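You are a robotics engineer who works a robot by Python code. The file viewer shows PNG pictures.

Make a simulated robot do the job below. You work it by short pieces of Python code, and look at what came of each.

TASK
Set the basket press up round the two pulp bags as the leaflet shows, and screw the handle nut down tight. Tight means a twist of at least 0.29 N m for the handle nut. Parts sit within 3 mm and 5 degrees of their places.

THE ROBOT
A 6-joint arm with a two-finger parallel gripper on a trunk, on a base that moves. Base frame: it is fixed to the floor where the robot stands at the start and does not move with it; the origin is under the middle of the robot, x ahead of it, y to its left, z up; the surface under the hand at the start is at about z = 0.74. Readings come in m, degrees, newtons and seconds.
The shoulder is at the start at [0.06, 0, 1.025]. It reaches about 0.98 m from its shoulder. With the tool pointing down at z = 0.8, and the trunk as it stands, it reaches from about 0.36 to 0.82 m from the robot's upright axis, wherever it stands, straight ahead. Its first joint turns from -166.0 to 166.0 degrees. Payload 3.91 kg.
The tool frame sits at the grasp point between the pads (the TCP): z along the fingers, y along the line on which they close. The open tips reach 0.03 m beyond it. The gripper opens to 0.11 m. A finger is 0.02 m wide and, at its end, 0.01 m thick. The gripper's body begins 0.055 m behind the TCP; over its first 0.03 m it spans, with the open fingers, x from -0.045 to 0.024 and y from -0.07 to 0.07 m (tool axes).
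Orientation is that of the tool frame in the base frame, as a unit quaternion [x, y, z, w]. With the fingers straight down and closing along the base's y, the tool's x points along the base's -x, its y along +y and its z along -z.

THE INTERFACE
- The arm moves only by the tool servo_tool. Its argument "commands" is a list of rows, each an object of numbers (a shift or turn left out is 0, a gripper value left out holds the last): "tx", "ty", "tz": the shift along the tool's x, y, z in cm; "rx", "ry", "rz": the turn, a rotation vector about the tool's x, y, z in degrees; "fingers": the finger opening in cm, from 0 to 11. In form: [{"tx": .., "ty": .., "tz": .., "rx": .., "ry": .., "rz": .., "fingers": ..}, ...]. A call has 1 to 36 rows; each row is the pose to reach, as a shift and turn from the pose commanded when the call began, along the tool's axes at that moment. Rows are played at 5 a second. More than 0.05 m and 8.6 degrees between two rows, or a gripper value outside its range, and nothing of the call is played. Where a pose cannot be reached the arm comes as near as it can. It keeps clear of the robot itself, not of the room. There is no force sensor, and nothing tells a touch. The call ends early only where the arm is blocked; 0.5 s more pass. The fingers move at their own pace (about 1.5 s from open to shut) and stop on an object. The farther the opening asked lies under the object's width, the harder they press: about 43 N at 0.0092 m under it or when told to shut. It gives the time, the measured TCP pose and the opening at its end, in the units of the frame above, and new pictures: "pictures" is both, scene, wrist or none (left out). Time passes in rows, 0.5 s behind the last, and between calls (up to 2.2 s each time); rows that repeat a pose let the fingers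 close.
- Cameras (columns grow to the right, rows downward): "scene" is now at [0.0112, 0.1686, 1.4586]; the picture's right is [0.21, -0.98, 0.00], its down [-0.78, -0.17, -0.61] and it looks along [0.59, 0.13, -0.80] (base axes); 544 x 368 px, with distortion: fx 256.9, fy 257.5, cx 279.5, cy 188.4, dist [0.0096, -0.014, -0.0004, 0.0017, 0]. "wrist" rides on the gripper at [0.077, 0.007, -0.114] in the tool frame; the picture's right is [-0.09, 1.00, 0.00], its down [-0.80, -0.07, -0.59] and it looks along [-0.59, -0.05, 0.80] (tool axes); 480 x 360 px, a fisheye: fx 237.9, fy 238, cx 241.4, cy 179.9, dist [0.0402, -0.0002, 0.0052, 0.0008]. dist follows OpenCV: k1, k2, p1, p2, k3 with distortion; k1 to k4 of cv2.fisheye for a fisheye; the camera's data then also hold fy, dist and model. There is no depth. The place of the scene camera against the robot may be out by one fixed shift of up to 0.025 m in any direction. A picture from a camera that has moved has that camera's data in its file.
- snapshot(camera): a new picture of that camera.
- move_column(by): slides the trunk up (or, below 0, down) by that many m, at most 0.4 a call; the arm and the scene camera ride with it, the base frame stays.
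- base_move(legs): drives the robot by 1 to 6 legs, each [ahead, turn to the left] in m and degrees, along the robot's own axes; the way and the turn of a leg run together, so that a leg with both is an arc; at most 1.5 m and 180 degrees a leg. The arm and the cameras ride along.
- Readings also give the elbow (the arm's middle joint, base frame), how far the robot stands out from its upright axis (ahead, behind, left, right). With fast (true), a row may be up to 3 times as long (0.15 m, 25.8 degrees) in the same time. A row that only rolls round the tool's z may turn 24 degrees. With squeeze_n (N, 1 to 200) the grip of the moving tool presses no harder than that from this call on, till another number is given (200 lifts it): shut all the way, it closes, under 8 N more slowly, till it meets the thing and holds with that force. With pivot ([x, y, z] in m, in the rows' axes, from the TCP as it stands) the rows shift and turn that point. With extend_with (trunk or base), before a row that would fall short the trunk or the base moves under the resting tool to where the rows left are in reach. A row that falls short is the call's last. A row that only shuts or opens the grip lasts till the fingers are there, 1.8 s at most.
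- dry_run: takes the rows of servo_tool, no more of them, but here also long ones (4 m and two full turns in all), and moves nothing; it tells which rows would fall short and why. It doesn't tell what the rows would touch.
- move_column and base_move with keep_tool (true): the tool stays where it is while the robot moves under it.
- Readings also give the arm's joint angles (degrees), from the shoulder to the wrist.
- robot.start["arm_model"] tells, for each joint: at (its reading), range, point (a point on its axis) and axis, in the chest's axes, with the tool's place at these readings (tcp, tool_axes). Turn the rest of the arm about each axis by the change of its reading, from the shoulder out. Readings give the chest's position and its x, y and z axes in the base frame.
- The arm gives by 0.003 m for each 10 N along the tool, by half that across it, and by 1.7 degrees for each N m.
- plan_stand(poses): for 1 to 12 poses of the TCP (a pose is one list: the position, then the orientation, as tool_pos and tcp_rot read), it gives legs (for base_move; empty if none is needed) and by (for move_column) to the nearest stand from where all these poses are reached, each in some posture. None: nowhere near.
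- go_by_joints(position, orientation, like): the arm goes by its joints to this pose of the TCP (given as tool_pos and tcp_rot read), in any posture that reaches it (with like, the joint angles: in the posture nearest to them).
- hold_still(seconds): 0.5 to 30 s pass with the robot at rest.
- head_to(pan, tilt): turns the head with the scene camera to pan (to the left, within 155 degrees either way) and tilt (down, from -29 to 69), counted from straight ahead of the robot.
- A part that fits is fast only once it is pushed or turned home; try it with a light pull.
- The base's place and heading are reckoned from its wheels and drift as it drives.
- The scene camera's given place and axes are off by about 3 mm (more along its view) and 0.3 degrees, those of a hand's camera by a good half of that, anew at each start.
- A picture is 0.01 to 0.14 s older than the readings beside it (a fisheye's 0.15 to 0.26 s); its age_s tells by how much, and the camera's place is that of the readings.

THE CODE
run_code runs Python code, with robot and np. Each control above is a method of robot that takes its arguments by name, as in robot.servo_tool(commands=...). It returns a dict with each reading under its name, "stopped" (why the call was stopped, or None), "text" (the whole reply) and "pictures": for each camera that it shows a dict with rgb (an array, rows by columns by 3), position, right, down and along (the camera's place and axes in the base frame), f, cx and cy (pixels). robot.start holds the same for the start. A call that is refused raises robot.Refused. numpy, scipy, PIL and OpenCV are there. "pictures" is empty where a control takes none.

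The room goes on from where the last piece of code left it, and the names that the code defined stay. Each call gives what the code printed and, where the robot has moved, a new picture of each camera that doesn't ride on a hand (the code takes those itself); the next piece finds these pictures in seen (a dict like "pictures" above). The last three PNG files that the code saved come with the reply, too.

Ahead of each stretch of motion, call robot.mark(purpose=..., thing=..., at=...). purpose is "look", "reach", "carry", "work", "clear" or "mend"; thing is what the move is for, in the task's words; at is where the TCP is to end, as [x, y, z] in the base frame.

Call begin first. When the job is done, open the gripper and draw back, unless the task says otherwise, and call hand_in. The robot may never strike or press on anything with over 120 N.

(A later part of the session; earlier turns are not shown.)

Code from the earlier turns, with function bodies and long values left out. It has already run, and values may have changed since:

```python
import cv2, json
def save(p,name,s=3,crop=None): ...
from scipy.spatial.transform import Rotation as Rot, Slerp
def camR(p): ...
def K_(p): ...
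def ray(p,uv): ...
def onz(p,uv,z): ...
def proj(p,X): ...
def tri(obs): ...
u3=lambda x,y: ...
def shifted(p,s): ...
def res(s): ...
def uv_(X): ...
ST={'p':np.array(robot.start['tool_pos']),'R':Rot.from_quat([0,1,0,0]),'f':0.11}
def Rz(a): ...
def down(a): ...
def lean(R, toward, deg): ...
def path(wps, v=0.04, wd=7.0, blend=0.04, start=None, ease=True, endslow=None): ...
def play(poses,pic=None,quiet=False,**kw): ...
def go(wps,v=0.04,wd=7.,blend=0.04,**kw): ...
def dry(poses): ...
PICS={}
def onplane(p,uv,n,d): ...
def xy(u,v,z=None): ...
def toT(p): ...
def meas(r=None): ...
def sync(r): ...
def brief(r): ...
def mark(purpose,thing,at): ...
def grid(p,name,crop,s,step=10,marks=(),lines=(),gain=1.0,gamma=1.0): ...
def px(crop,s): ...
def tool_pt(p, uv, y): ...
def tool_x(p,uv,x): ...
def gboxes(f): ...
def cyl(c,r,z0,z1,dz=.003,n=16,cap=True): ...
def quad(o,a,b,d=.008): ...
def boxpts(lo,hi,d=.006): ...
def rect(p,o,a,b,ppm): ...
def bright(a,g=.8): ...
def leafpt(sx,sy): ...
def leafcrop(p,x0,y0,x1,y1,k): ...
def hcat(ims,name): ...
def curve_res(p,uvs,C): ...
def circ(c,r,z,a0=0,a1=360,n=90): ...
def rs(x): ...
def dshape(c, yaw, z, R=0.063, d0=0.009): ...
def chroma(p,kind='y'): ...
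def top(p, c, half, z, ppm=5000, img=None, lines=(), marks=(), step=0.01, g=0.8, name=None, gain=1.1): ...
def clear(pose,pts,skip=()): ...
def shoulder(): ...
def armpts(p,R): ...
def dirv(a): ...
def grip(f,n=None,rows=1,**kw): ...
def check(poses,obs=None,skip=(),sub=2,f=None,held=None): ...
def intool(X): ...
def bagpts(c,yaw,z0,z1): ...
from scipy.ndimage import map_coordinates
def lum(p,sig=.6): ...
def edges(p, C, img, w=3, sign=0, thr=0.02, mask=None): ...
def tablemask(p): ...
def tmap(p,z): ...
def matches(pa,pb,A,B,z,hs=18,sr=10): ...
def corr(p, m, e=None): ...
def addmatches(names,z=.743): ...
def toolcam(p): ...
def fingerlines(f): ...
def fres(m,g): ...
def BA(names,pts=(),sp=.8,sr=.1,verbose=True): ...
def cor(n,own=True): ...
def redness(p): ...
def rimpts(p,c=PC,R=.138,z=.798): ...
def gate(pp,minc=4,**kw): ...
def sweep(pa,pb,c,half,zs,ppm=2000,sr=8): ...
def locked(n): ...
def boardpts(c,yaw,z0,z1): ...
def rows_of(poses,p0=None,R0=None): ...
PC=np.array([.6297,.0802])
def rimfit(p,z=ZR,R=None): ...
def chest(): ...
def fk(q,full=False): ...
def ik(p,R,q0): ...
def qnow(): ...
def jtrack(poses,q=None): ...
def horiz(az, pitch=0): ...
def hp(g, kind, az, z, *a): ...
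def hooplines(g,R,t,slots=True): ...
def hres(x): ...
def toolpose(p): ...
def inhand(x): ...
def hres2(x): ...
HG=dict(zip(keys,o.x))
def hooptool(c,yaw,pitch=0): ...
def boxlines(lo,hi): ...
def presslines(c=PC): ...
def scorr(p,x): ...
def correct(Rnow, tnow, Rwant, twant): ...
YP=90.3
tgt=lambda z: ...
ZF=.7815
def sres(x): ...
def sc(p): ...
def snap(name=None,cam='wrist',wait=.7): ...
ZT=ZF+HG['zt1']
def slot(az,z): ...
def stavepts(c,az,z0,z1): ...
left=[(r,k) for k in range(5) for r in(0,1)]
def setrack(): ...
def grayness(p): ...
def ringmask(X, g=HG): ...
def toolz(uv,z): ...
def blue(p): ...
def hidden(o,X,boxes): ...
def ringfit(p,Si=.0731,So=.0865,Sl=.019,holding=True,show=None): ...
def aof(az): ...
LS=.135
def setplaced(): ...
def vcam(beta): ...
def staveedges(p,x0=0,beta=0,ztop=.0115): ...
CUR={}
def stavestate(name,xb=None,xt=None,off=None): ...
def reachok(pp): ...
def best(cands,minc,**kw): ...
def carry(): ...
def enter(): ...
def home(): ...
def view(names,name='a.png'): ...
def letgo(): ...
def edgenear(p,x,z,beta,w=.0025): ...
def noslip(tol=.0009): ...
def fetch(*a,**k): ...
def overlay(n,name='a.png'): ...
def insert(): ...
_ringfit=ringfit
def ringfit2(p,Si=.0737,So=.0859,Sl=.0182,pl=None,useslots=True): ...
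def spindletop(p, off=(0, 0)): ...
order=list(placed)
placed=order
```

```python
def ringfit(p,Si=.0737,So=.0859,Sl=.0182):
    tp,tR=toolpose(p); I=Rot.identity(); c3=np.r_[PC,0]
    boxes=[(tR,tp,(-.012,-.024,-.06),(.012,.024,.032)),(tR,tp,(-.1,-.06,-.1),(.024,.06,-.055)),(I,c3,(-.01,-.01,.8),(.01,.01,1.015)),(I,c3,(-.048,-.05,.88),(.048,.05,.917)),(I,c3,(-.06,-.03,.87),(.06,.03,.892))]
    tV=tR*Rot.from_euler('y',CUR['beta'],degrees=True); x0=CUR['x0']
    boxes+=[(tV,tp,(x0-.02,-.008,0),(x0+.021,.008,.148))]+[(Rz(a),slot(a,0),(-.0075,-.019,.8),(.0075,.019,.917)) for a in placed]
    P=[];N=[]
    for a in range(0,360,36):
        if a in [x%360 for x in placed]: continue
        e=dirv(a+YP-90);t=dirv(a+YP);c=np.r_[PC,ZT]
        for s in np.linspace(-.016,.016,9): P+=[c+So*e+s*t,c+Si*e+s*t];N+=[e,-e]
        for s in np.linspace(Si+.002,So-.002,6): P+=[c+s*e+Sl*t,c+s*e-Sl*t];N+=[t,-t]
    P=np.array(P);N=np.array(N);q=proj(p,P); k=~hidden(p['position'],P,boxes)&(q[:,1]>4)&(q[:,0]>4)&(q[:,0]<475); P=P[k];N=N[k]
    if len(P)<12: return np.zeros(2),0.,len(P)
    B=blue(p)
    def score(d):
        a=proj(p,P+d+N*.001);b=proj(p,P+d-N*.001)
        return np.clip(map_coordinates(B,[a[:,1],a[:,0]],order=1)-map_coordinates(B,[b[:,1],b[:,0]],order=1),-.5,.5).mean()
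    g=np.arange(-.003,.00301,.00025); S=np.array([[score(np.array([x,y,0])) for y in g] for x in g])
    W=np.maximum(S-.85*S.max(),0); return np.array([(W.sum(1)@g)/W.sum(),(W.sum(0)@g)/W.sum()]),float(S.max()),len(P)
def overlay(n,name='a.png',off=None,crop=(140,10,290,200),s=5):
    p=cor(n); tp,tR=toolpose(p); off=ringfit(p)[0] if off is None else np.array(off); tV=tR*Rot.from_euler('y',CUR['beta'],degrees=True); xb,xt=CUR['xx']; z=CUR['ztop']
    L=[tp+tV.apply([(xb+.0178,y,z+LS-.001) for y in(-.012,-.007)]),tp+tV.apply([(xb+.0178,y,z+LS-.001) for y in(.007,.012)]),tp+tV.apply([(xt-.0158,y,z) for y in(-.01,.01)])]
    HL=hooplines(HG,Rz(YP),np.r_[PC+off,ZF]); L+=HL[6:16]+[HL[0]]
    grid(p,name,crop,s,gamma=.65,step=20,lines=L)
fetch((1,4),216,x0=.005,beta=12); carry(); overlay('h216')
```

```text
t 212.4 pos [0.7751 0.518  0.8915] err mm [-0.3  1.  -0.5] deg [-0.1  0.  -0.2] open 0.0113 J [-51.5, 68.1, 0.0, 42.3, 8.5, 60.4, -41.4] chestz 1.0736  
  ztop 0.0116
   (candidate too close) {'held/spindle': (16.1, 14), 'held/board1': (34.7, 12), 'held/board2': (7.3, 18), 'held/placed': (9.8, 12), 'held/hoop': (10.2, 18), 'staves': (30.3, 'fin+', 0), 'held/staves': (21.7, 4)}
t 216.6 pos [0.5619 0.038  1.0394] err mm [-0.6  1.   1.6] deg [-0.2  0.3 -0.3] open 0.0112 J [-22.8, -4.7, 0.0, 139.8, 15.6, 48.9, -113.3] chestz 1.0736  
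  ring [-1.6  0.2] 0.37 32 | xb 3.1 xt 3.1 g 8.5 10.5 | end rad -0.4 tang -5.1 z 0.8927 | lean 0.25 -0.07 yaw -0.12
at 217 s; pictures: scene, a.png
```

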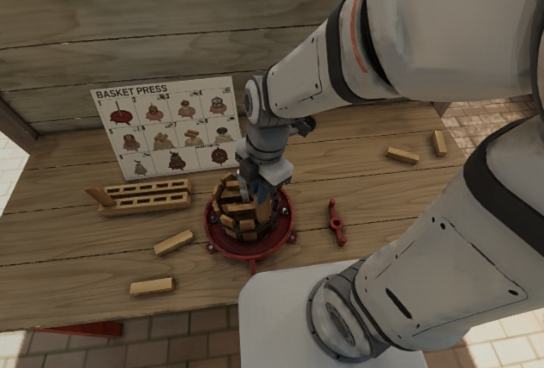

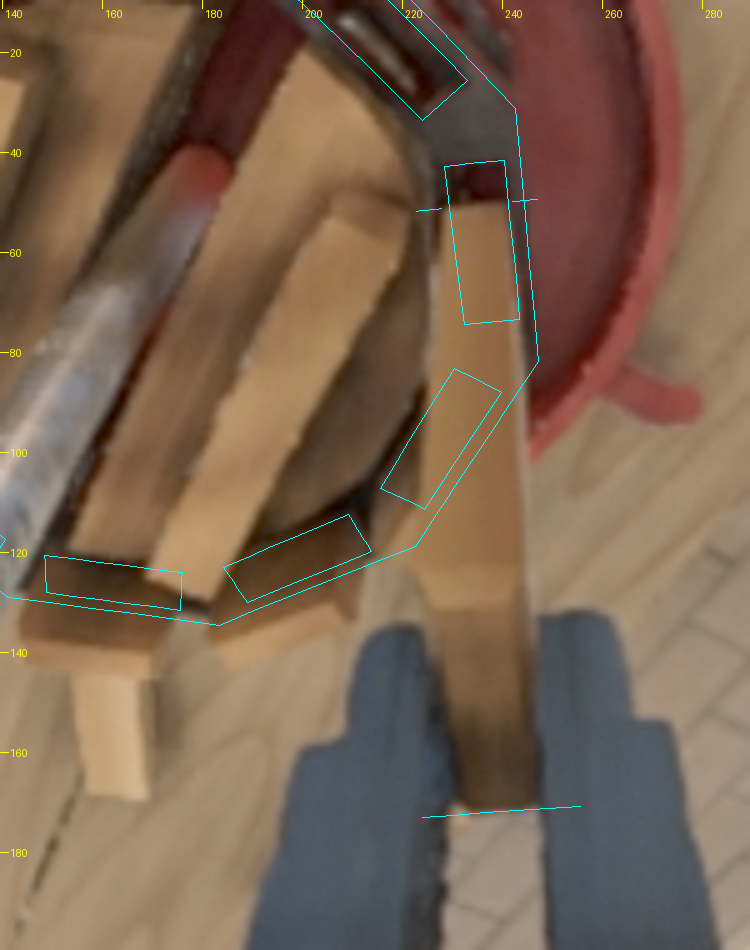

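```python
enter(); assert noslip() and max(map(abs,CUR['res']))<.0022
home(); assert noslip(.0016) and CUR['tw'][2]<.7845
letgo()
fetch((0,4),252); carry(); overlay('h252',off=(0,0),crop=(130,10,290,200)); view(['f216','r216'],'b.png')
```

```text
t 218.3 pos [0.5634 0.0332 1.0205] err mm [-1.   0.8  7.4] deg [ 0.2 -0.1  0.2] open 0.0113 J [-21.6, -2.4, 0.0, 141.4, 16.8, 45.0, -116.7] chestz 1.0733  
  ring [-1.2  1. ] 0.41 30 | xb 3.1 xt 1.3 g 6.8 1.2 | end rad -1.4 tang 1.3 z 0.8729 | lean -0.44 -0.08 yaw 0.33
  top edges moved [1000. 1000.]
Traceback (most recent call last):
  File "code87", line 2, in <module>
    enter(); assert noslip() and max(map(abs,CUR['res']))<.0022
                    ^^^^^^^^^^^^^^^^^^^^^^^^^^^^^^^^^^^^^^^^^^^
AssertionError
at 218 s; pictures: scene
```

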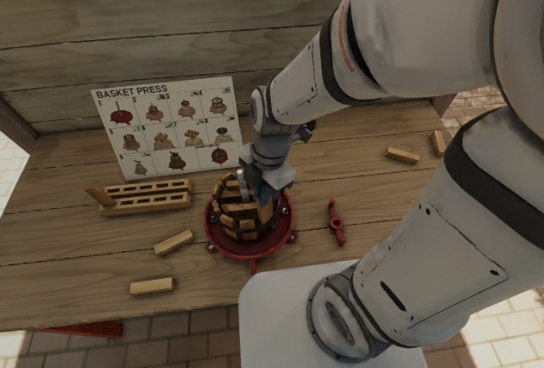

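```python
snap('e216b')
hcat([grid(PICS[n],None,(185,20,285,200),5,gamma=.65,step=20) for n in('h216','e216b')],'a.png')
s=snap('s216','scene'); grid(s,'b.png',(205,165,305,260),8,gamma=.7)
```

```text
at 218 s; pictures: a.png, b.png
```

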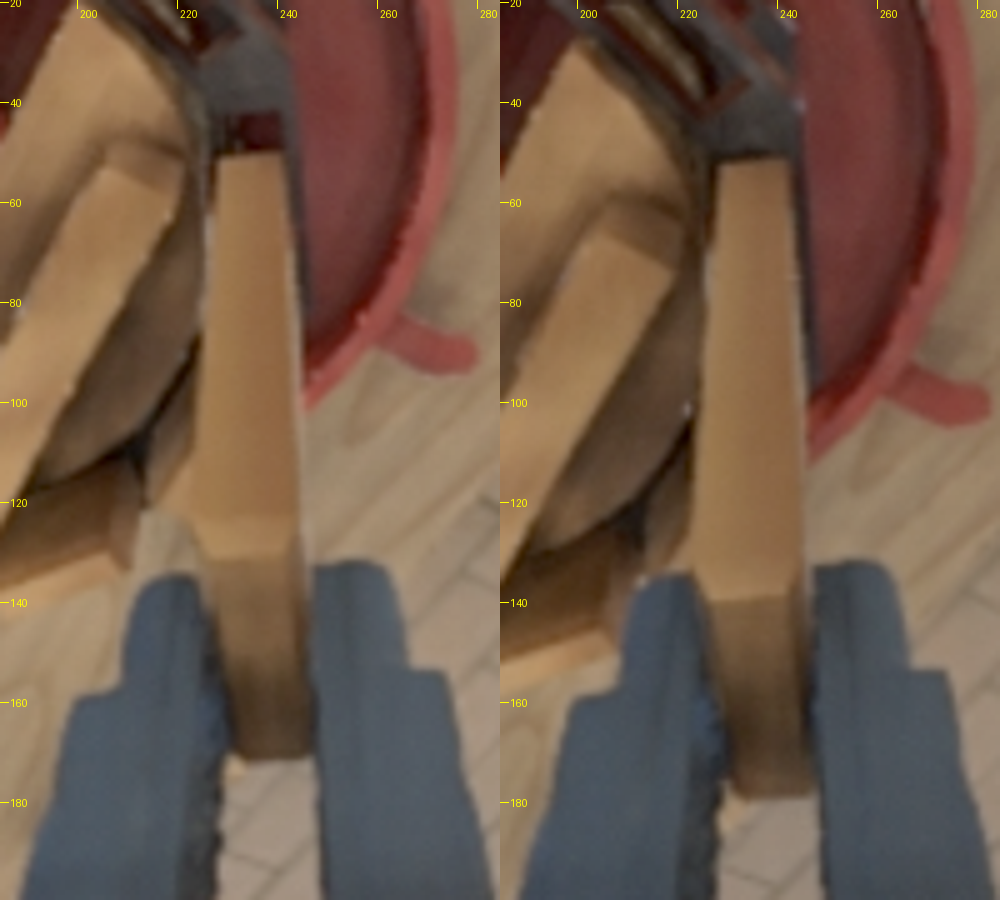

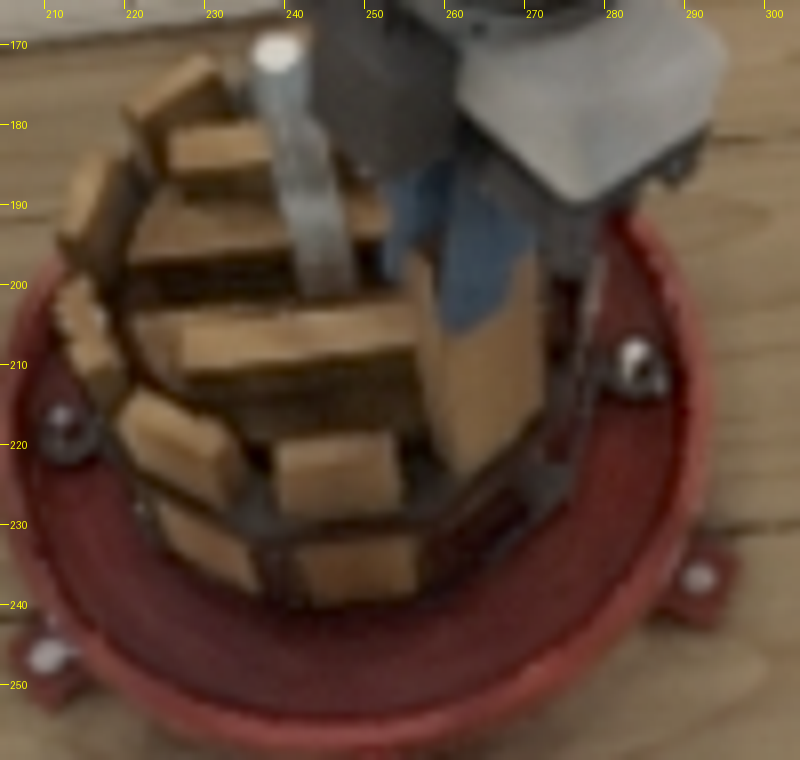

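```python
mark('mend','stave',ST['p']+[0,0,.014])
go([(ST['p']+[0,0,.014],None)],v=.008)
snap('h216b')
p=PICS['h216b']; C=vcam(12)
for z in(.0118,.006,.003,0.):
    print(z,[np.round(onz(C,uv,z)[0]*1000,1) for uv in((236.5,139.3),(239.5,179.2))],[np.round(onz(C,uv,z)[0]*1000,1) for uv in((236,130.7),(239.3,171.3))])
hcat([grid(PICS[n],None,(205,25,265,190),6,gamma=.65,step=10) for n in('h216','h216b')],'a.png')
print(toolpose(cor('e216b'))[0][2]-ZT-LS,meas()[0][2])
```

```text
t 219.6 pos [0.564  0.0322 1.0286] err mm [-0.5 -0.3  1.5] deg [ 0.1 -0.   0.2] open 0.0112 J [-21.8, -3.6, 0.0, 140.8, 16.0, 46.6, -115.7] chestz 1.0722  
0.0118 [np.float64(13.5), np.float64(-19.5)] [np.float64(19.4), np.float64(-12.1)]
0.006 [np.float64(18.1), np.float64(-13.1)] [np.float64(23.6), np.float64(-6.1)]
0.003 [np.float64(20.4), np.float64(-9.8)] [np.float64(25.8), np.float64(-3.0)]
0.0 [np.float64(22.8), np.float64(-6.4)] [np.float64(28.1), np.float64(0.1)]
0.002697430295468428 1.0286
at 220 s; pictures: scene, a.png
```

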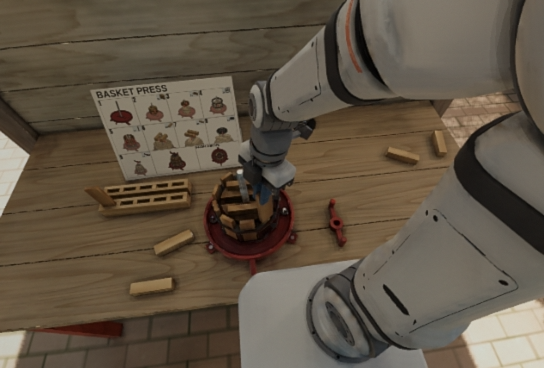

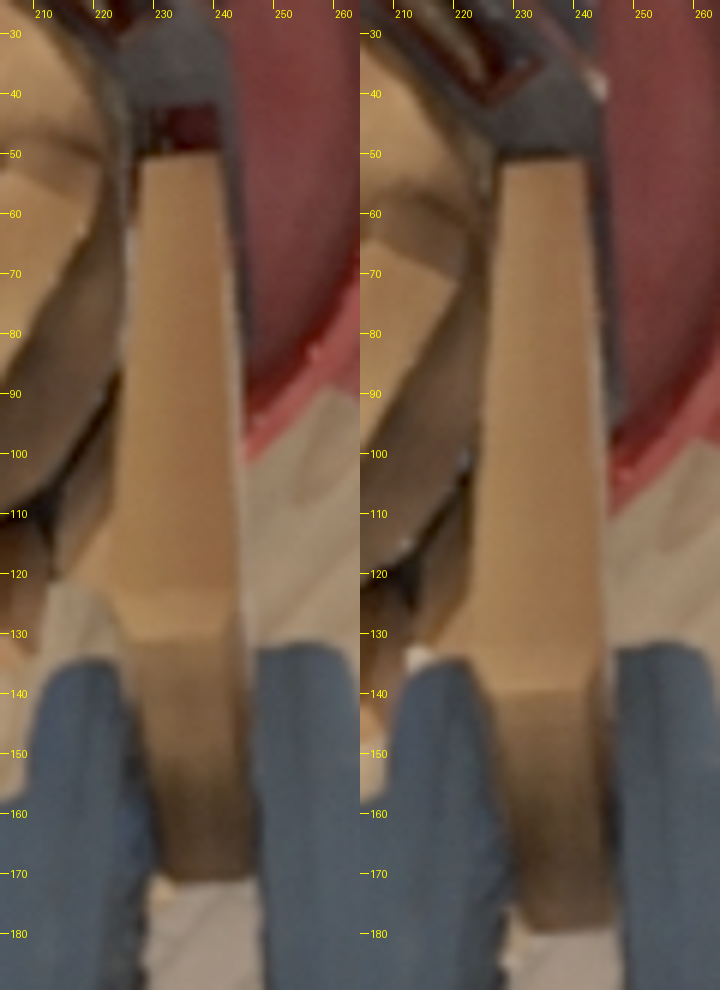

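```python
CUR['ztop']=0.003
stavestate('h216b'); print(CUR['seen'])
CUR['xx']=CUR['seen']
overlay('h216b','a.png')
grid(cor('h216b'),'b.png',(140,10,290,200),5,gamma=.65,step=20)
grid(cor('h216b'),'c.png',(0,0,480,360),2,gamma=.65,step=40)
```

```text
  ring [-1.1  1.4] 0.42 30 | xb 4.8 xt 5.3 g 8.4 10.3 | end rad -1.4 tang 4.7 z 0.8913 | lean -0.36 -0.07 yaw 0.23
(0.004821960126212697, 0.00527571516334201)
at 220 s; pictures: a.png, b.png, c.png
```

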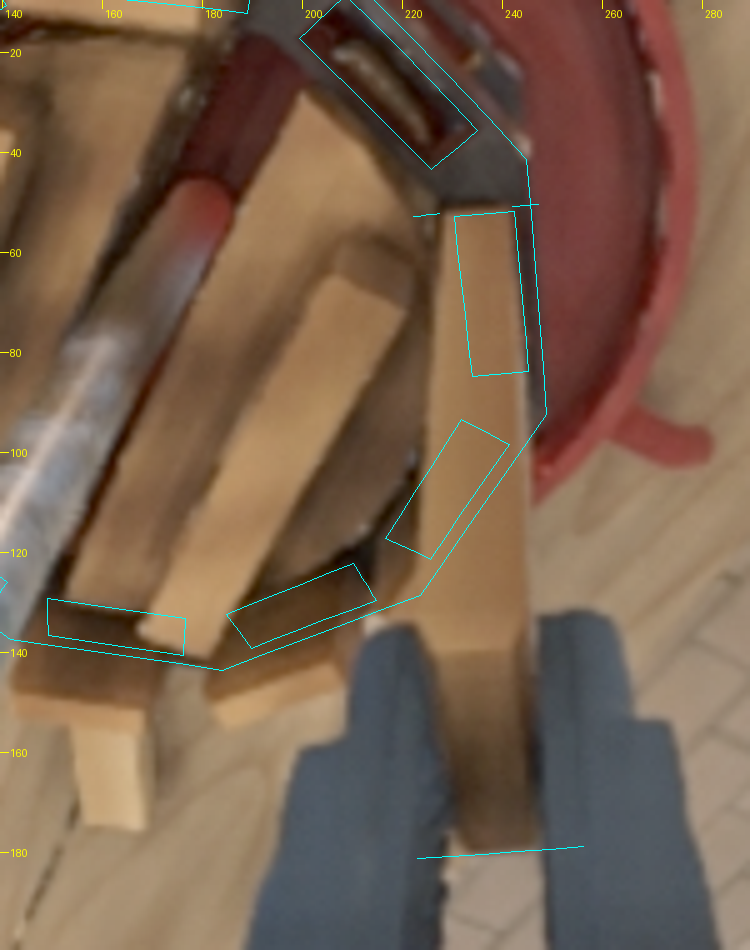

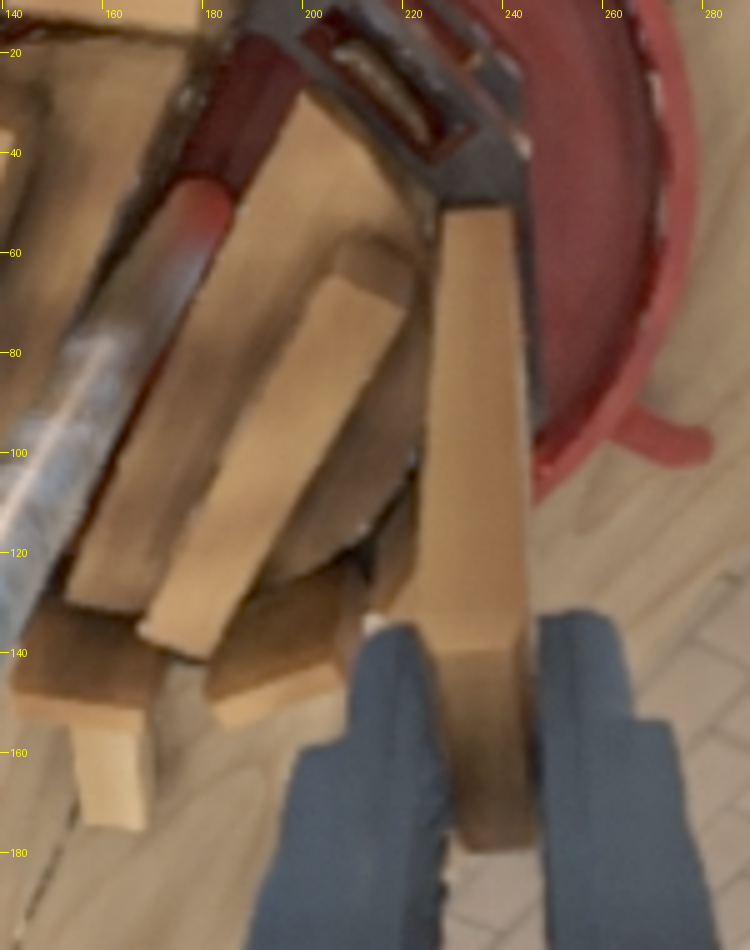

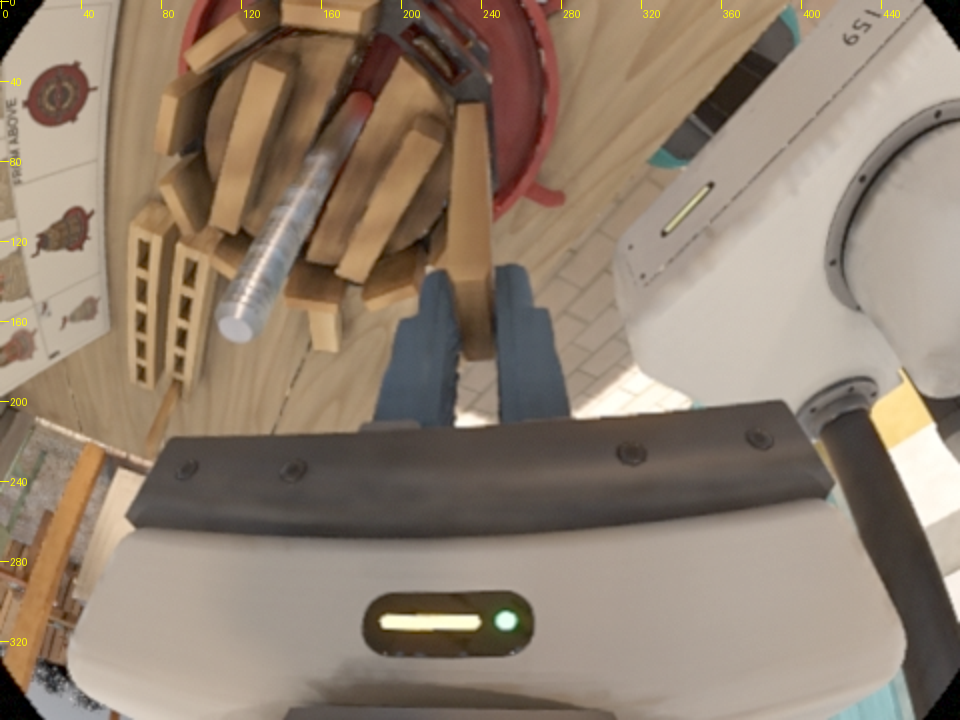

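```python
az=216; W=down(aof(az)); Rw,tw=CUR['Rw'],CUR['tw']
tgt=correct(Rw,tw,W,slot(az,.8865))
mark('mend','stave',tgt[0]-[0,0,.1])
play(path([correct(Rw,tw,W,slot(az,.889))+(None,.005),tgt+(None,.004)],blend=.001))
snap('h216c'); stavestate('h216c',*CUR['xx']); print(CUR['seen'], meas())
overlay('h216c','a.png',crop=(190,0,270,110),s=9)
grid(cor('h216c'),'b.png',(190,0,270,110),9,gamma=.65,step=20)
```

```text
t 220.8 pos [0.5601 0.0341 1.0255] err mm [-1.1 -2.   3.2] deg [ 0.2 -0.3 -0.1] open 0.0112 J [-22.6, -3.4, 0.0, 141.5, 16.4, 45.6, -114.8] chestz 1.0722  
  ring [-2.9 -0.4] 0.38 30 | xb 4.8 xt 5.3 g 7.7 9.3 | end rad 0.3 tang -1.2 z 0.8865 | lean -0.20 -0.09 yaw -0.21
(0.004821960126212697, 0.0052904414946936245) (array([0.5601, 0.0341, 1.0255]), Rotation.from_matrix(array([[ 0.5768, -0.8084, -0.1174],
                            [-0.7905, -0.5886,  0.1693],
                            [-0.2059, -0.0049, -0.9786]])))
at 221 s; pictures: scene, a.png, b.png
```

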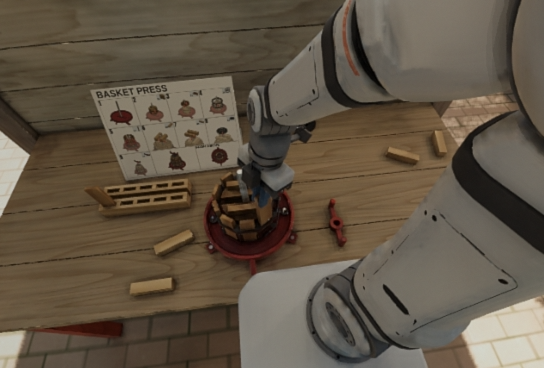

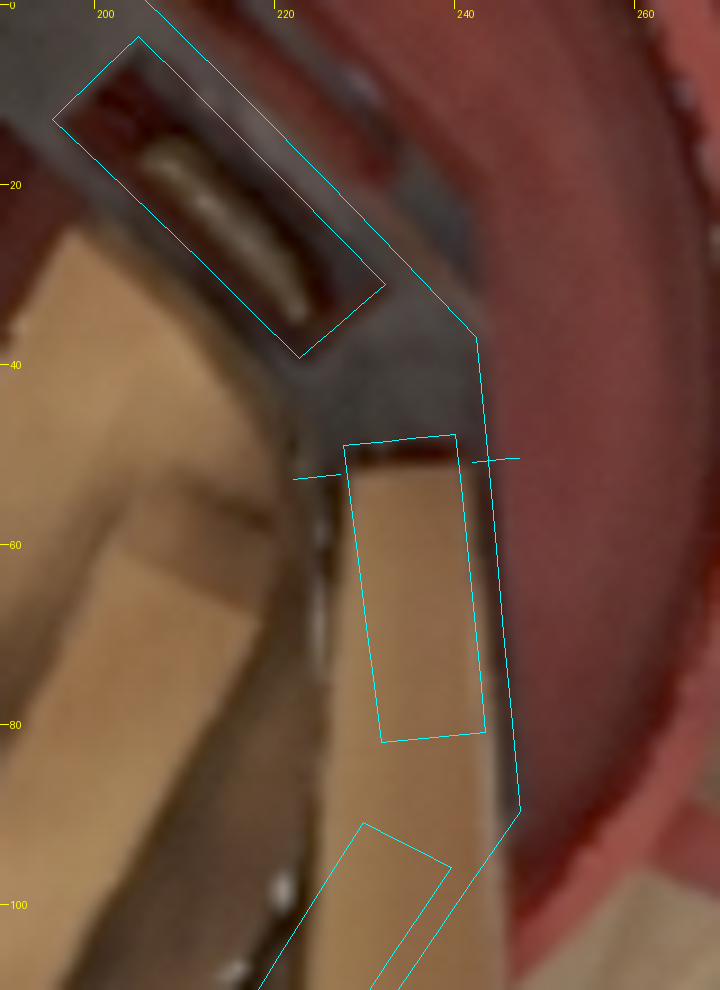

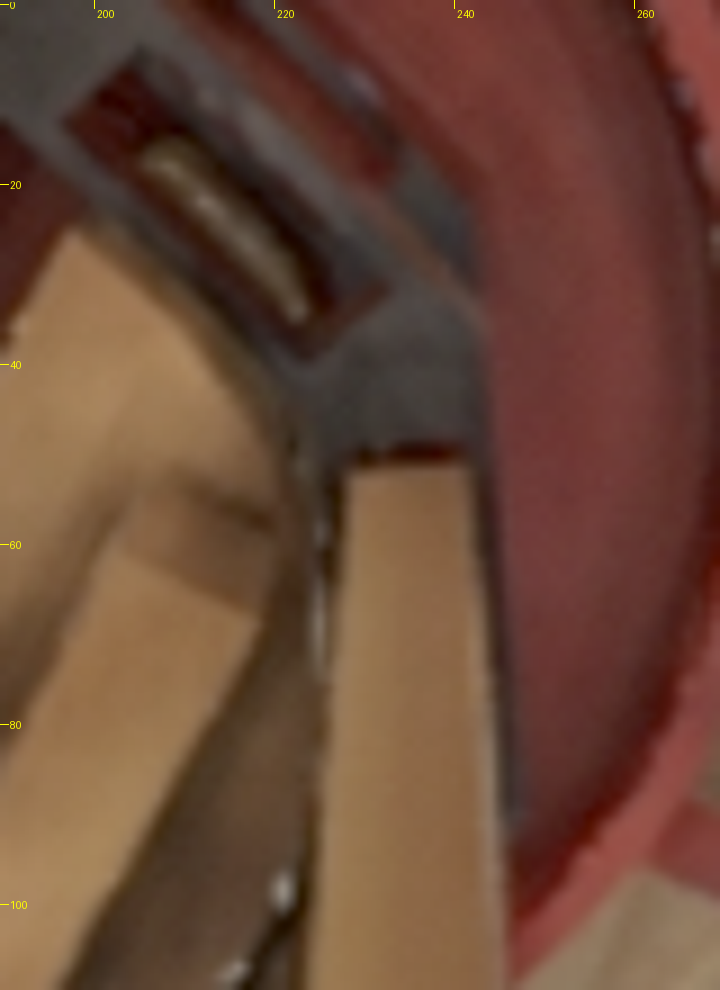

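```python
CUR['tw']=CUR['tw']+dirv(216+90)*0.0005
Rw,tw=CUR['Rw'],CUR['tw']
play(path([correct(Rw,tw,W,slot(az,.8845))+(None,.004),correct(Rw,tw,W,slot(az,.872))+(None,.006)],blend=.001))
snap('e216b'); stavestate('e216b',*CUR['xx']); print(noslip())
overlay('e216b','a.png')
```

```text
t 222.3 pos [0.5617 0.0367 1.0091] err mm [-0.3  0.6  1.3] deg [-0.   0.   0.2] open 0.0112 J [-22.9, -0.9, 0.0, 142.1, 16.8, 43.1, -115.8] chestz 1.0722  
  ring [-1.   0.6] 0.39 30 | xb 4.8 xt 5.3 g 2.4 10.3 | end rad 0.6 tang -0.9 z 0.8706 | lean 0.34 0.16 yaw 0.33
  top edges moved [-0.1 -0.8]
True
at 222 s; pictures: scene, a.png
```

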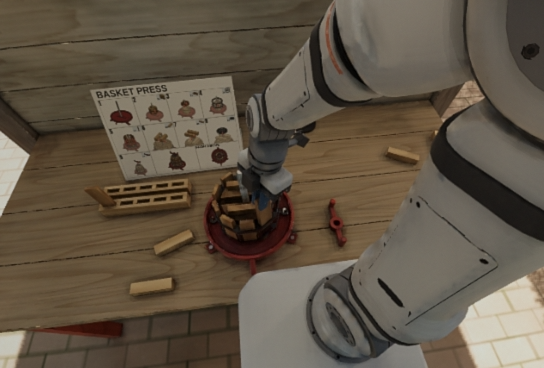

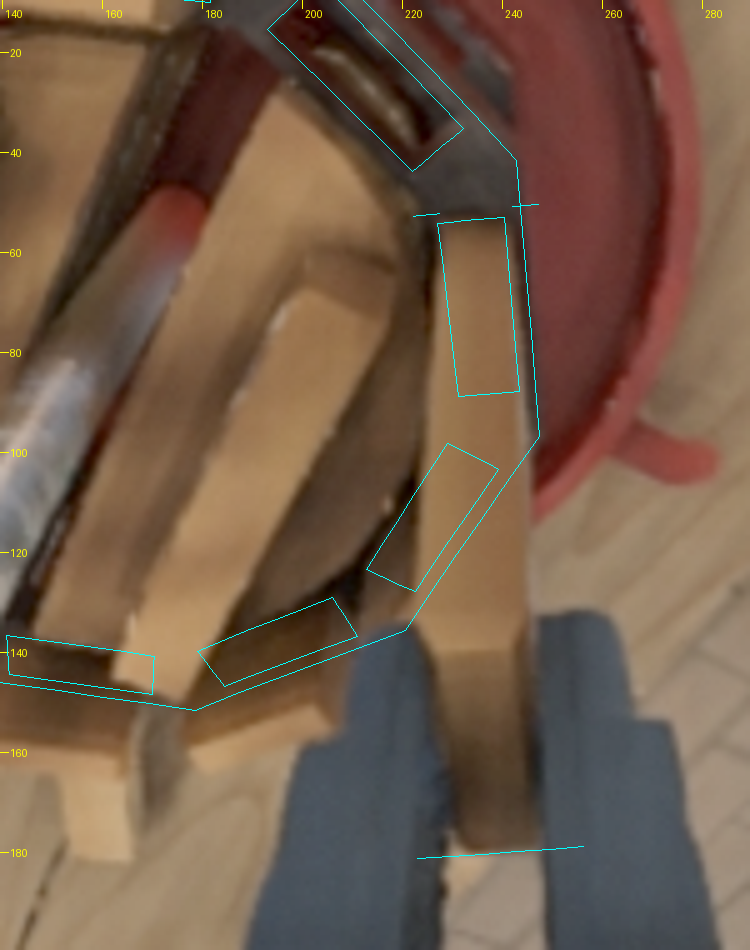

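```python
Rw,tw=CUR['Rw'],CUR['tw']
for zb in (.7815,.783,.785,.787,.789):
    pp=path([correct(Rw,tw,W,slot(az,z))+(None,v) for z,v in((.818,.018),(.800,.007),(zb,.009))],blend=.002)
    print(zb,check(pp,f=.018,obs=['spindle','board1','board2','placed','hoop']))
```

```text
0.7815 {'spindle': (14.5, 'rail', 3), 'board2': (-3.1, 'tip-', 8), 'placed': (10.1, 'tip-', 5), 'hoop': (5.4, 'tip-', 8)}
0.783 {'spindle': (14.5, 'rail', 6), 'board2': (-1.6, 'tip-', 8), 'placed': (10.1, 'tip-', 5), 'hoop': (6.9, 'tip-', 8)}
0.785 {'spindle': (14.5, 'rail', 4), 'board2': (0.3, 'tip-', 8), 'placed': (10.1, 'tip-', 5), 'hoop': (8.9, 'tip-', 8)}
0.787 {'spindle': (14.5, 'rail', 3), 'board2': (1.8, 'tip-', 8), 'placed': (10.1, 'tip-', 8), 'hoop': (10.8, 'tip-', 8)}
0.789 {'spindle': (14.5, 'rail', 3), 'board2': (2.1, 'tip-', 8), 'placed': (10.1, 'tip-', 6), 'hoop': (12.8, 'tip-', 8)}
at 222 s; pictures: none, as the robot has not moved
```

```python
pp=path([correct(Rw,tw,W,slot(az,z))+(None,v) for z,v in((.818,.018),(.800,.007),(.787,.009))],blend=.002)
mark('carry','stave',pp[-1][0])
play(pp); snap('f216'); stavestate('f216',*CUR['xx']); print(noslip())
view(['e216b','f216'])
```

```text
t 224.5 pos [0.5614 0.0345 0.9259] err mm [-1.2 -0.4  1.7] deg [0.2 0.2 0.1] open 0.0112 J [-22.2, 12.3, 0.0, 146.4, 27.0, 26.7, -128.0] chestz 1.0722  
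  ring [-2.3 -1.7] 0.28 30 | xb 4.8 xt 5.9 g 2.2 2.0 | end rad -1.7 tang -0.6 z 0.7876 | lean -0.08 -0.43 yaw -0.13
  top edges moved [ 0.5 -0.8]
True
at 225 s; pictures: scene, a.png
```

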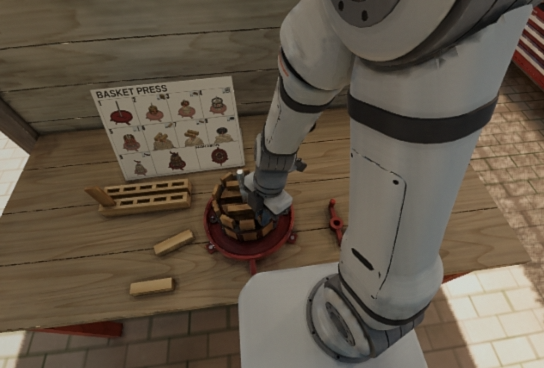

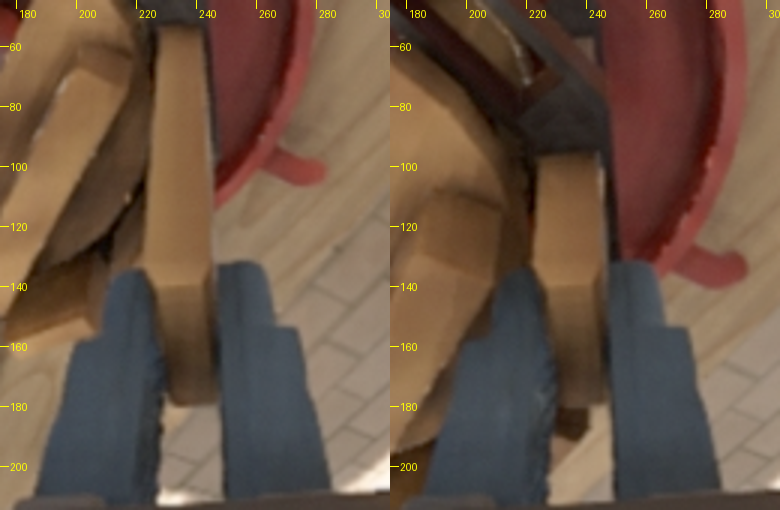

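```python
letgo()
view(['f216','r216'])
```

```text
t 225.1 pos [0.5617 0.0348 0.9257] err mm [-0.9 -0.1  1.5] deg [0.2 0.2 0.1] open 0.018 J [-22.2, 12.3, 0.0, 146.3, 27.0, 26.7, -128.0] chestz 1.0722  
at 225 s; pictures: scene, a.png
```

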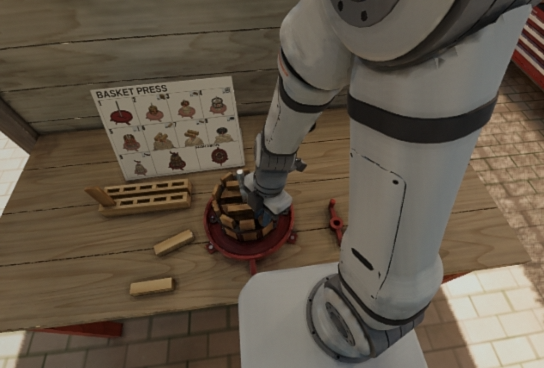

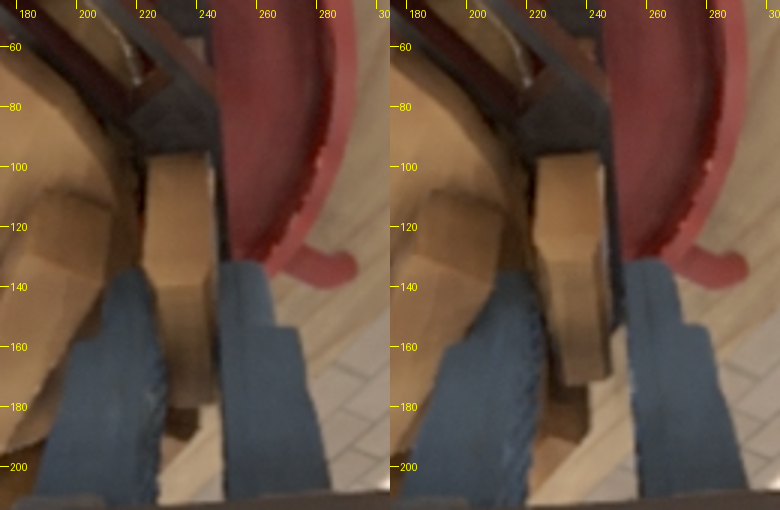

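```python
print(left)
fetch((0,4),252)
view(['g216','g252'])
```

```text
[(0, 4)]
t 230.5 pos [0.7205 0.5127 0.8944] err mm [-1.2  0.7  2.4] deg [ 0.3  0.  -0. ] open 0.0111 J [-56.6, 67.4, 0.0, 42.9, 0.1, 69.6, -32.7] chestz 1.0722  
  ztop 0.0132
at 231 s; pictures: scene, a.png
```

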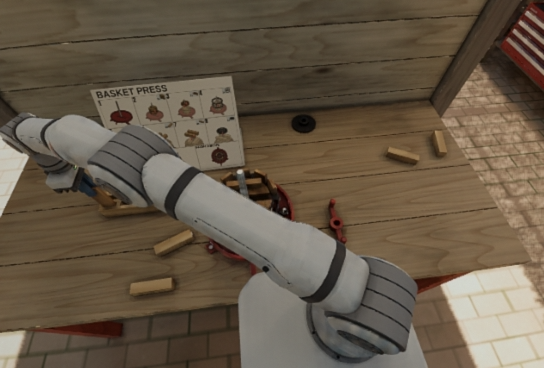

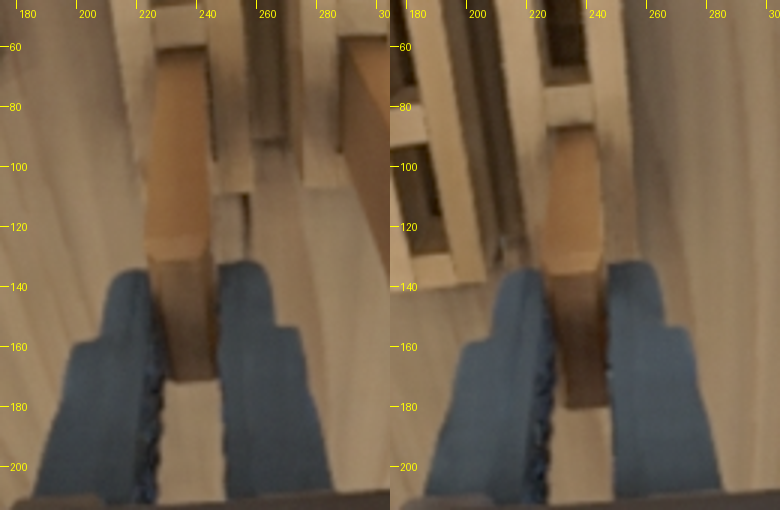

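```python
carry()
overlay('h252','a.png',off=(0,0),crop=(170,20,300,200),s=5)
grid(cor('h252'),'b.png',(190,30,280,140),8,gamma=.65,step=20)
grid(cor('h252'),'c.png',(0,0,480,240),2,gamma=.65,step=40)
```

```text
(candidate too close) {'spindle': (30.6, 'tip+', 13), 'held/spindle': (0.7, 14), 'held/board1': (16.9, 12), 'held/board2': (6.7, 18), 'held/placed': (8.8, 11), 'held/hoop': (10.2, 18)}
t 234.9 pos [0.6044 0.0057 1.0396] err mm [-1.   1.5  1.8] deg [-0.5  0.1 -0. ] open 0.0111 J [-22.0, -2.9, 0.0, 137.0, -0.3, 46.1, -139.4] chestz 1.0722  
  ring [0. 0.] 0.0 8 | xb 0.9 xt 0.6 g 7.4 9.6 | end rad -2.0 tang -2.5 z 0.8940 | lean 0.17 0.09 yaw -0.04
at 235 s; pictures: scene, a.png, b.png, c.png
```

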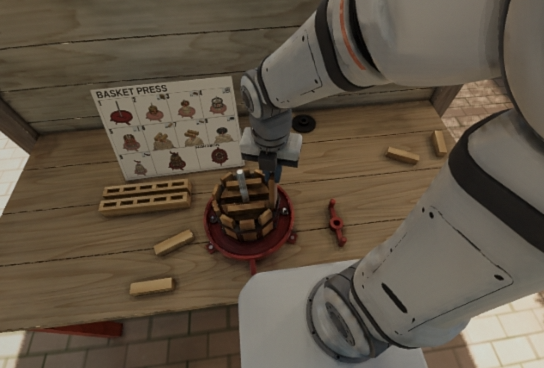

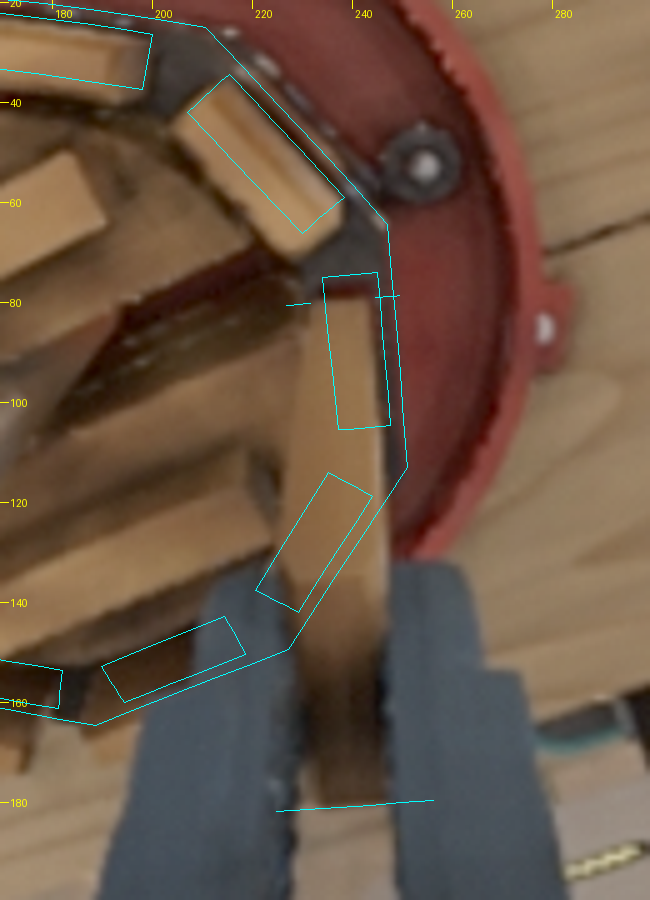

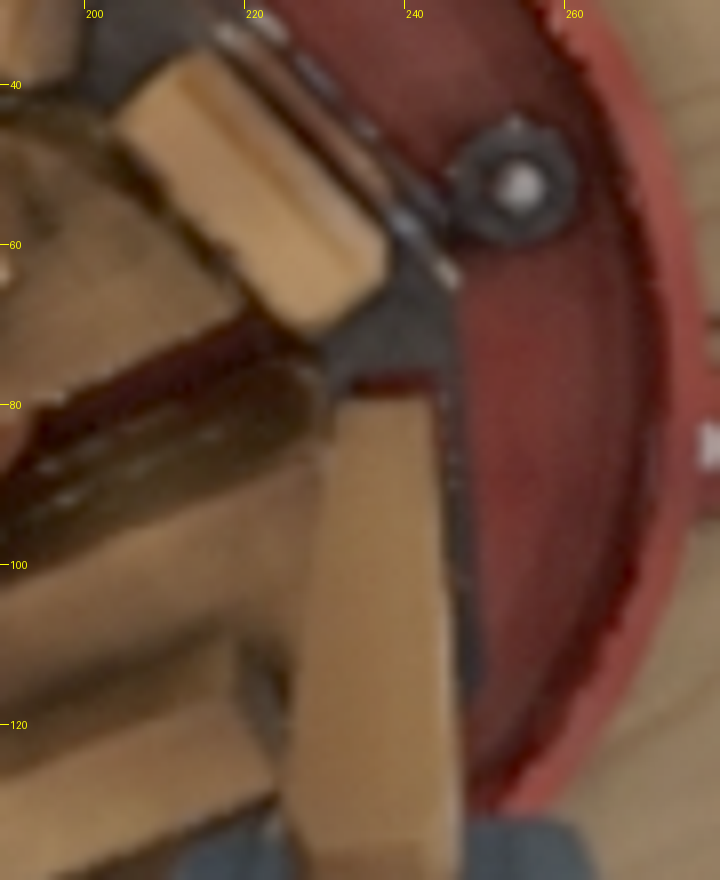

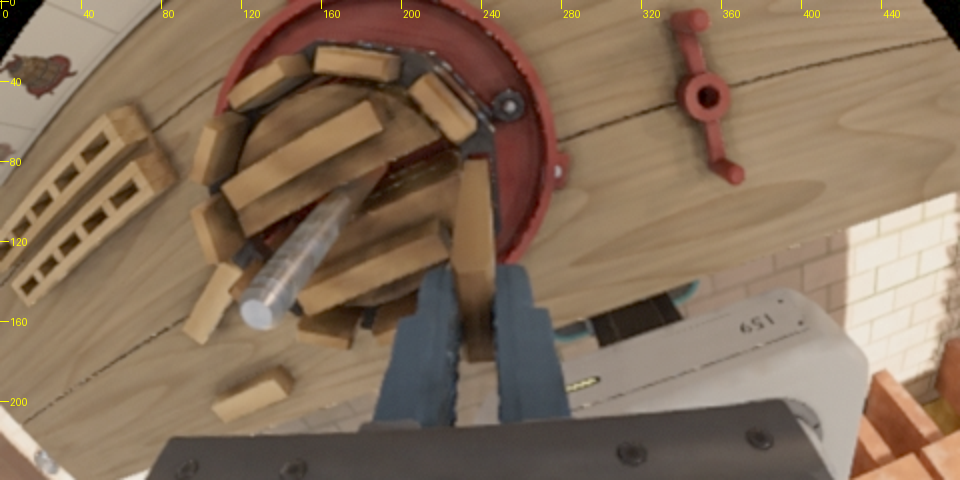

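```python
p=cor('h252'); az=252; er,et=dirv(az+.3),dirv(az+90.3)
a=p['rgb'].astype(float)
np.set_printoptions(linewidth=200)
print(np.arange(228,251))
for r in range(72,82): print(r,np.round((a[r,228:251,0]-a[r,228:251,2])).astype(int))
print()
for r in range(72,82): print(r,np.round(a[r,228:251,1]).astype(int))
```

```text
[228 229 230 231 232 233 234 235 236 237 238 239 240 241 242 243 244 245 246 247 248 249 250]
72 [20 17 12 10  8  7  8  7  7  6  6  5  7  7  7  7  7  9 15 26 38 46 50]
73 [16 14 10  6  6  7  7  7  8  6  6  5  7  7  7  7  7  8 14 25 37 47 51]
74 [18 15 10  8  7  6  7  8  8  7  7  7  8  9  8  8  8  9 14 22 36 47 52]
75 [19 17 12  9  8  8  8  9 10 11 11 11 12 13 14 13 12 11 14 22 35 46 51]
76 [20 19 15 10  8 10 11 13 14 16 17 18 19 19 19 19 17 14 16 23 34 46 52]
77 [23 22 17 11  9 11 14 17 20 22 23 25 25 25 25 24 21 17 17 23 35 45 52]
78 [24 24 19 13 12 13 16 21 25 28 29 29 29 31 30 28 23 18 16 22 34 45 52]
79 [25 24 20 17 16 18 22 27 32 36 37 36 36 37 37 33 26 20 16 20 33 45 52]
80 [24 24 24 22 25 29 33 38 42 45 47 47 47 47 45 40 30 22 17 21 32 44 51]
81 [23 27 27 29 34 40 44 49 52 55 56 56 56 55 52 45 35 25 19 21 32 43 51]

72 [19 22 21 21 23 24 26 29 30 28 26 26 28 30 30 30 29 27 24 24 24 23 22]
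73 [ 7 10 16 23 24 25 28 29 29 29 26 27 28 29 31 30 31 30 25 24 24 22 22]
74 [ 9 10 15 23 24 28 27 28 27 27 26 29 27 27 30 30 32 30 26 25 24 22 21]
75 [17 16 18 25 30 30 28 26 25 26 25 25 24 25 25 27 27 27 25 24 24 23 24]
76 [35 28 22 28 30 28 22 19 19 18 15 16 16 15 15 17 20 25 24 22 24 23 23]
77 [31 33 30 28 26 19 11  9 11 10  9  8  9 11 10 13 19 24 25 25 25 25 24]
78 [21 28 28 25 21 15  5  5  7  7  6  6  8 11 13 13 17 23 23 24 24 25 23]
79 [17 27 30 22 20 19 15 14 15 16 16 17 19 25 28 23 23 32 26 24 24 25 25]
80 [17 26 29 23 32 40 44 43 45 45 48 47 48 52 50 37 26 34 26 22 24 25 24]
81 [17 26 26 27 43 51 55 59 61 63 63 62 61 61 60 46 25 25 22 20 24 27 26]
at 235 s; pictures: none, as the robot has not moved
```

```python
e=onz(p,(238.4,76.2),ZT); tp,tR=toolpose(p); xa=dirv(aof(az)+.3)
print(aof(az))
off=(e-0.0184*xa-slot(az,ZT))[:2]; print(off*1000)
stavestate('h252',off=off)
# stave end seen directly
print('stave end centre col', proj(p,np.array([tp+tR.apply([CUR['xx'][0]+.0178,-.0003,CUR['ztop']+LS])])))
```

```text
342.3
[-1.5877  1.8267]
  ring [0. 0.] 0.0 8 | xb 0.9 xt 0.6 g 7.4 9.6 | end rad -0.7 tang -0.4 z 0.8940 | lean 0.17 0.09 yaw -0.04
stave end centre col [237.8308  79.4063]
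at 235 s; pictures: none, as the robot has not moved
```

```python
W=down(aof(az)); CUR['tw']=CUR['tw']-er*.0003; Rw,tw=CUR['Rw'],CUR['tw']
play(path([correct(Rw,tw,W,slot(az,.886))+(None,.005)],blend=.001))
snap('h252b'); p=cor('h252b'); a=p['rgb'].astype(float)
print(np.arange(228,251))
for r in range(73,83): print(r,np.round(a[r,228:251,1]).astype(int))
grid(p,'b.png',(210,55,265,115),12,gamma=.65,step=10)
```

```text
t 236.2 pos [0.6056 0.0035 1.0298] err mm [ 0.   0.9 -0. ] deg [ 0.1 -0.  -0.2] open 0.0111 J [-21.2, -2.0, 0.0, 137.8, 0.3, 44.1, -140.6] chestz 1.0722  
[228 229 230 231 232 233 234 235 236 237 238 239 240 241 242 243 244 245 246 247 248 249 250]
73 [38 32 26 23 24 26 30 31 30 28 29 29 30 30 30 30 29 27 27 28 27 26 27]
74 [27 25 24 25 26 26 32 32 31 28 28 28 29 30 31 32 30 28 28 27 26 26 26]
75 [20 24 26 26 26 29 30 32 31 28 28 27 28 30 31 32 31 30 28 27 27 26 26]
76 [19 20 24 23 28 28 27 25 25 26 25 25 24 24 26 27 31 29 24 25 27 26 26]
77 [28 22 21 22 23 24 21 19 15 16 20 22 22 22 23 23 25 28 21 25 26 28 27]
78 [32 30 24 22 21 21 17 13 11 11 13 12 14 18 20 22 22 26 23 25 27 28 27]
79 [30 36 33 25 25 24 16 14 16 16 17 18 21 27 30 27 22 24 24 24 28 28 26]
80 [27 35 37 27 30 33 29 32 35 38 43 46 48 51 53 42 26 25 21 23 26 28 25]
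81 [25 37 37 29 38 41 43 44 46 48 55 59 61 65 64 52 29 25 22 21 26 28 25]
82 [23 40 40 30 42 45 47 48 48 52 57 61 64 66 66 53 30 22 19 21 26 28 26]
at 236 s; pictures: scene, b.png
```

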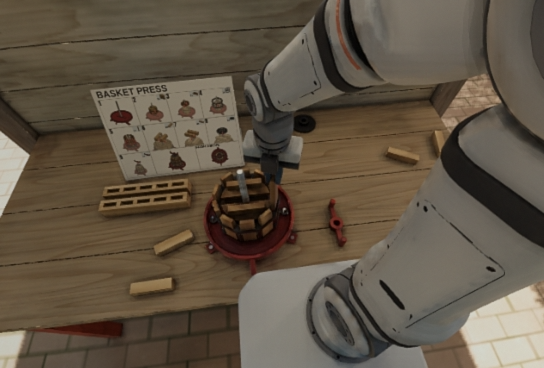

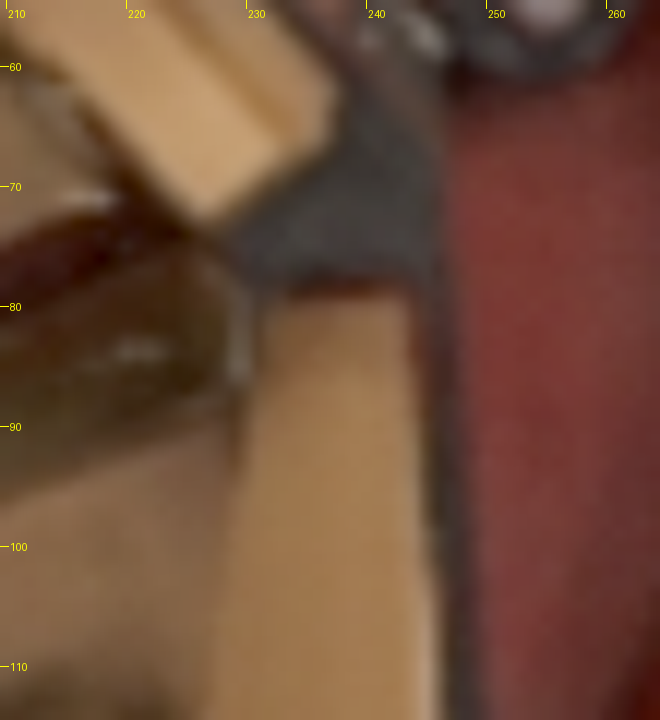

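```python
e=onz(p,(238.6,77.1),ZT); off=(e-0.0184*xa-slot(az,ZT))[:2]; print(off*1000)
stavestate('h252b',*CUR['xx'],off=off)
CUR['tw']=CUR['tw']-er*.0003; Rw,tw=CUR['Rw'],CUR['tw']
d=slot(az,tw[2])-tw; print('shift',d*1000)
play(path([(ST['p']+d*[1,1,0]+[0,0,-.0007],None,None,.004)],blend=.001))
snap('h252c'); p=cor('h252c'); a=p['rgb'].astype(float)
print(np.arange(228,251))
for r in range(73,83): print(r,np.round(a[r,228:251,1]).astype(int))
grid(p,'b.png',(210,55,265,115),12,gamma=.65,step=10)
```

```text
[ 1.267  -0.7459]
  ring [0. 0.] 0.0 0 | xb 0.9 xt 0.7 g 6.3 11.2 | end rad -1.1 tang -1.3 z 0.8848 | lean -0.29 0.03 yaw -0.04
shift [ 0.7957 -1.6822  0.    ]
t 236.6 pos [0.606  0.0021 1.0299] err mm [-0.4  1.2  0.8] deg [ 0.1 -0.  -0.2] open 0.0111 J [-21.0, -2.0, 0.0, 137.9, 0.3, 44.0, -140.8] chestz 1.0722  
[228 229 230 231 232 233 234 235 236 237 238 239 240 241 242 243 244 245 246 247 248 249 250]
73 [58 44 35 24 21 23 25 27 29 29 29 29 30 29 28 29 29 27 25 26 25 24 24]
74 [29 26 23 20 20 24 28 30 30 29 29 29 30 29 30 28 29 27 25 26 25 24 23]
75 [25 22 23 22 22 27 29 29 29 28 27 28 27 28 28 29 29 28 25 23 24 25 23]
76 [29 25 22 21 23 24 25 25 26 24 24 23 25 26 26 26 29 28 24 23 25 26 23]
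77 [29 25 21 20 21 19 18 16 17 13 13 13 17 20 19 21 24 27 23 23 25 25 25]
78 [32 25 20 18 18 17 14 13 10  7  7  8 10 15 17 19 20 23 21 21 24 25 24]
79 [37 33 25 18 20 26 18 15 15 16 18 17 20 26 31 29 23 23 21 23 25 26 24]
80 [37 39 32 23 31 40 36 36 39 43 47 50 48 52 52 42 27 24 23 23 26 27 23]
81 [32 41 37 28 41 49 48 50 53 57 60 60 62 62 63 49 28 22 21 21 26 27 25]
82 [27 39 37 32 46 49 54 54 56 60 61 62 61 64 65 52 28 21 20 20 23 25 25]
at 237 s; pictures: scene, b.png
```

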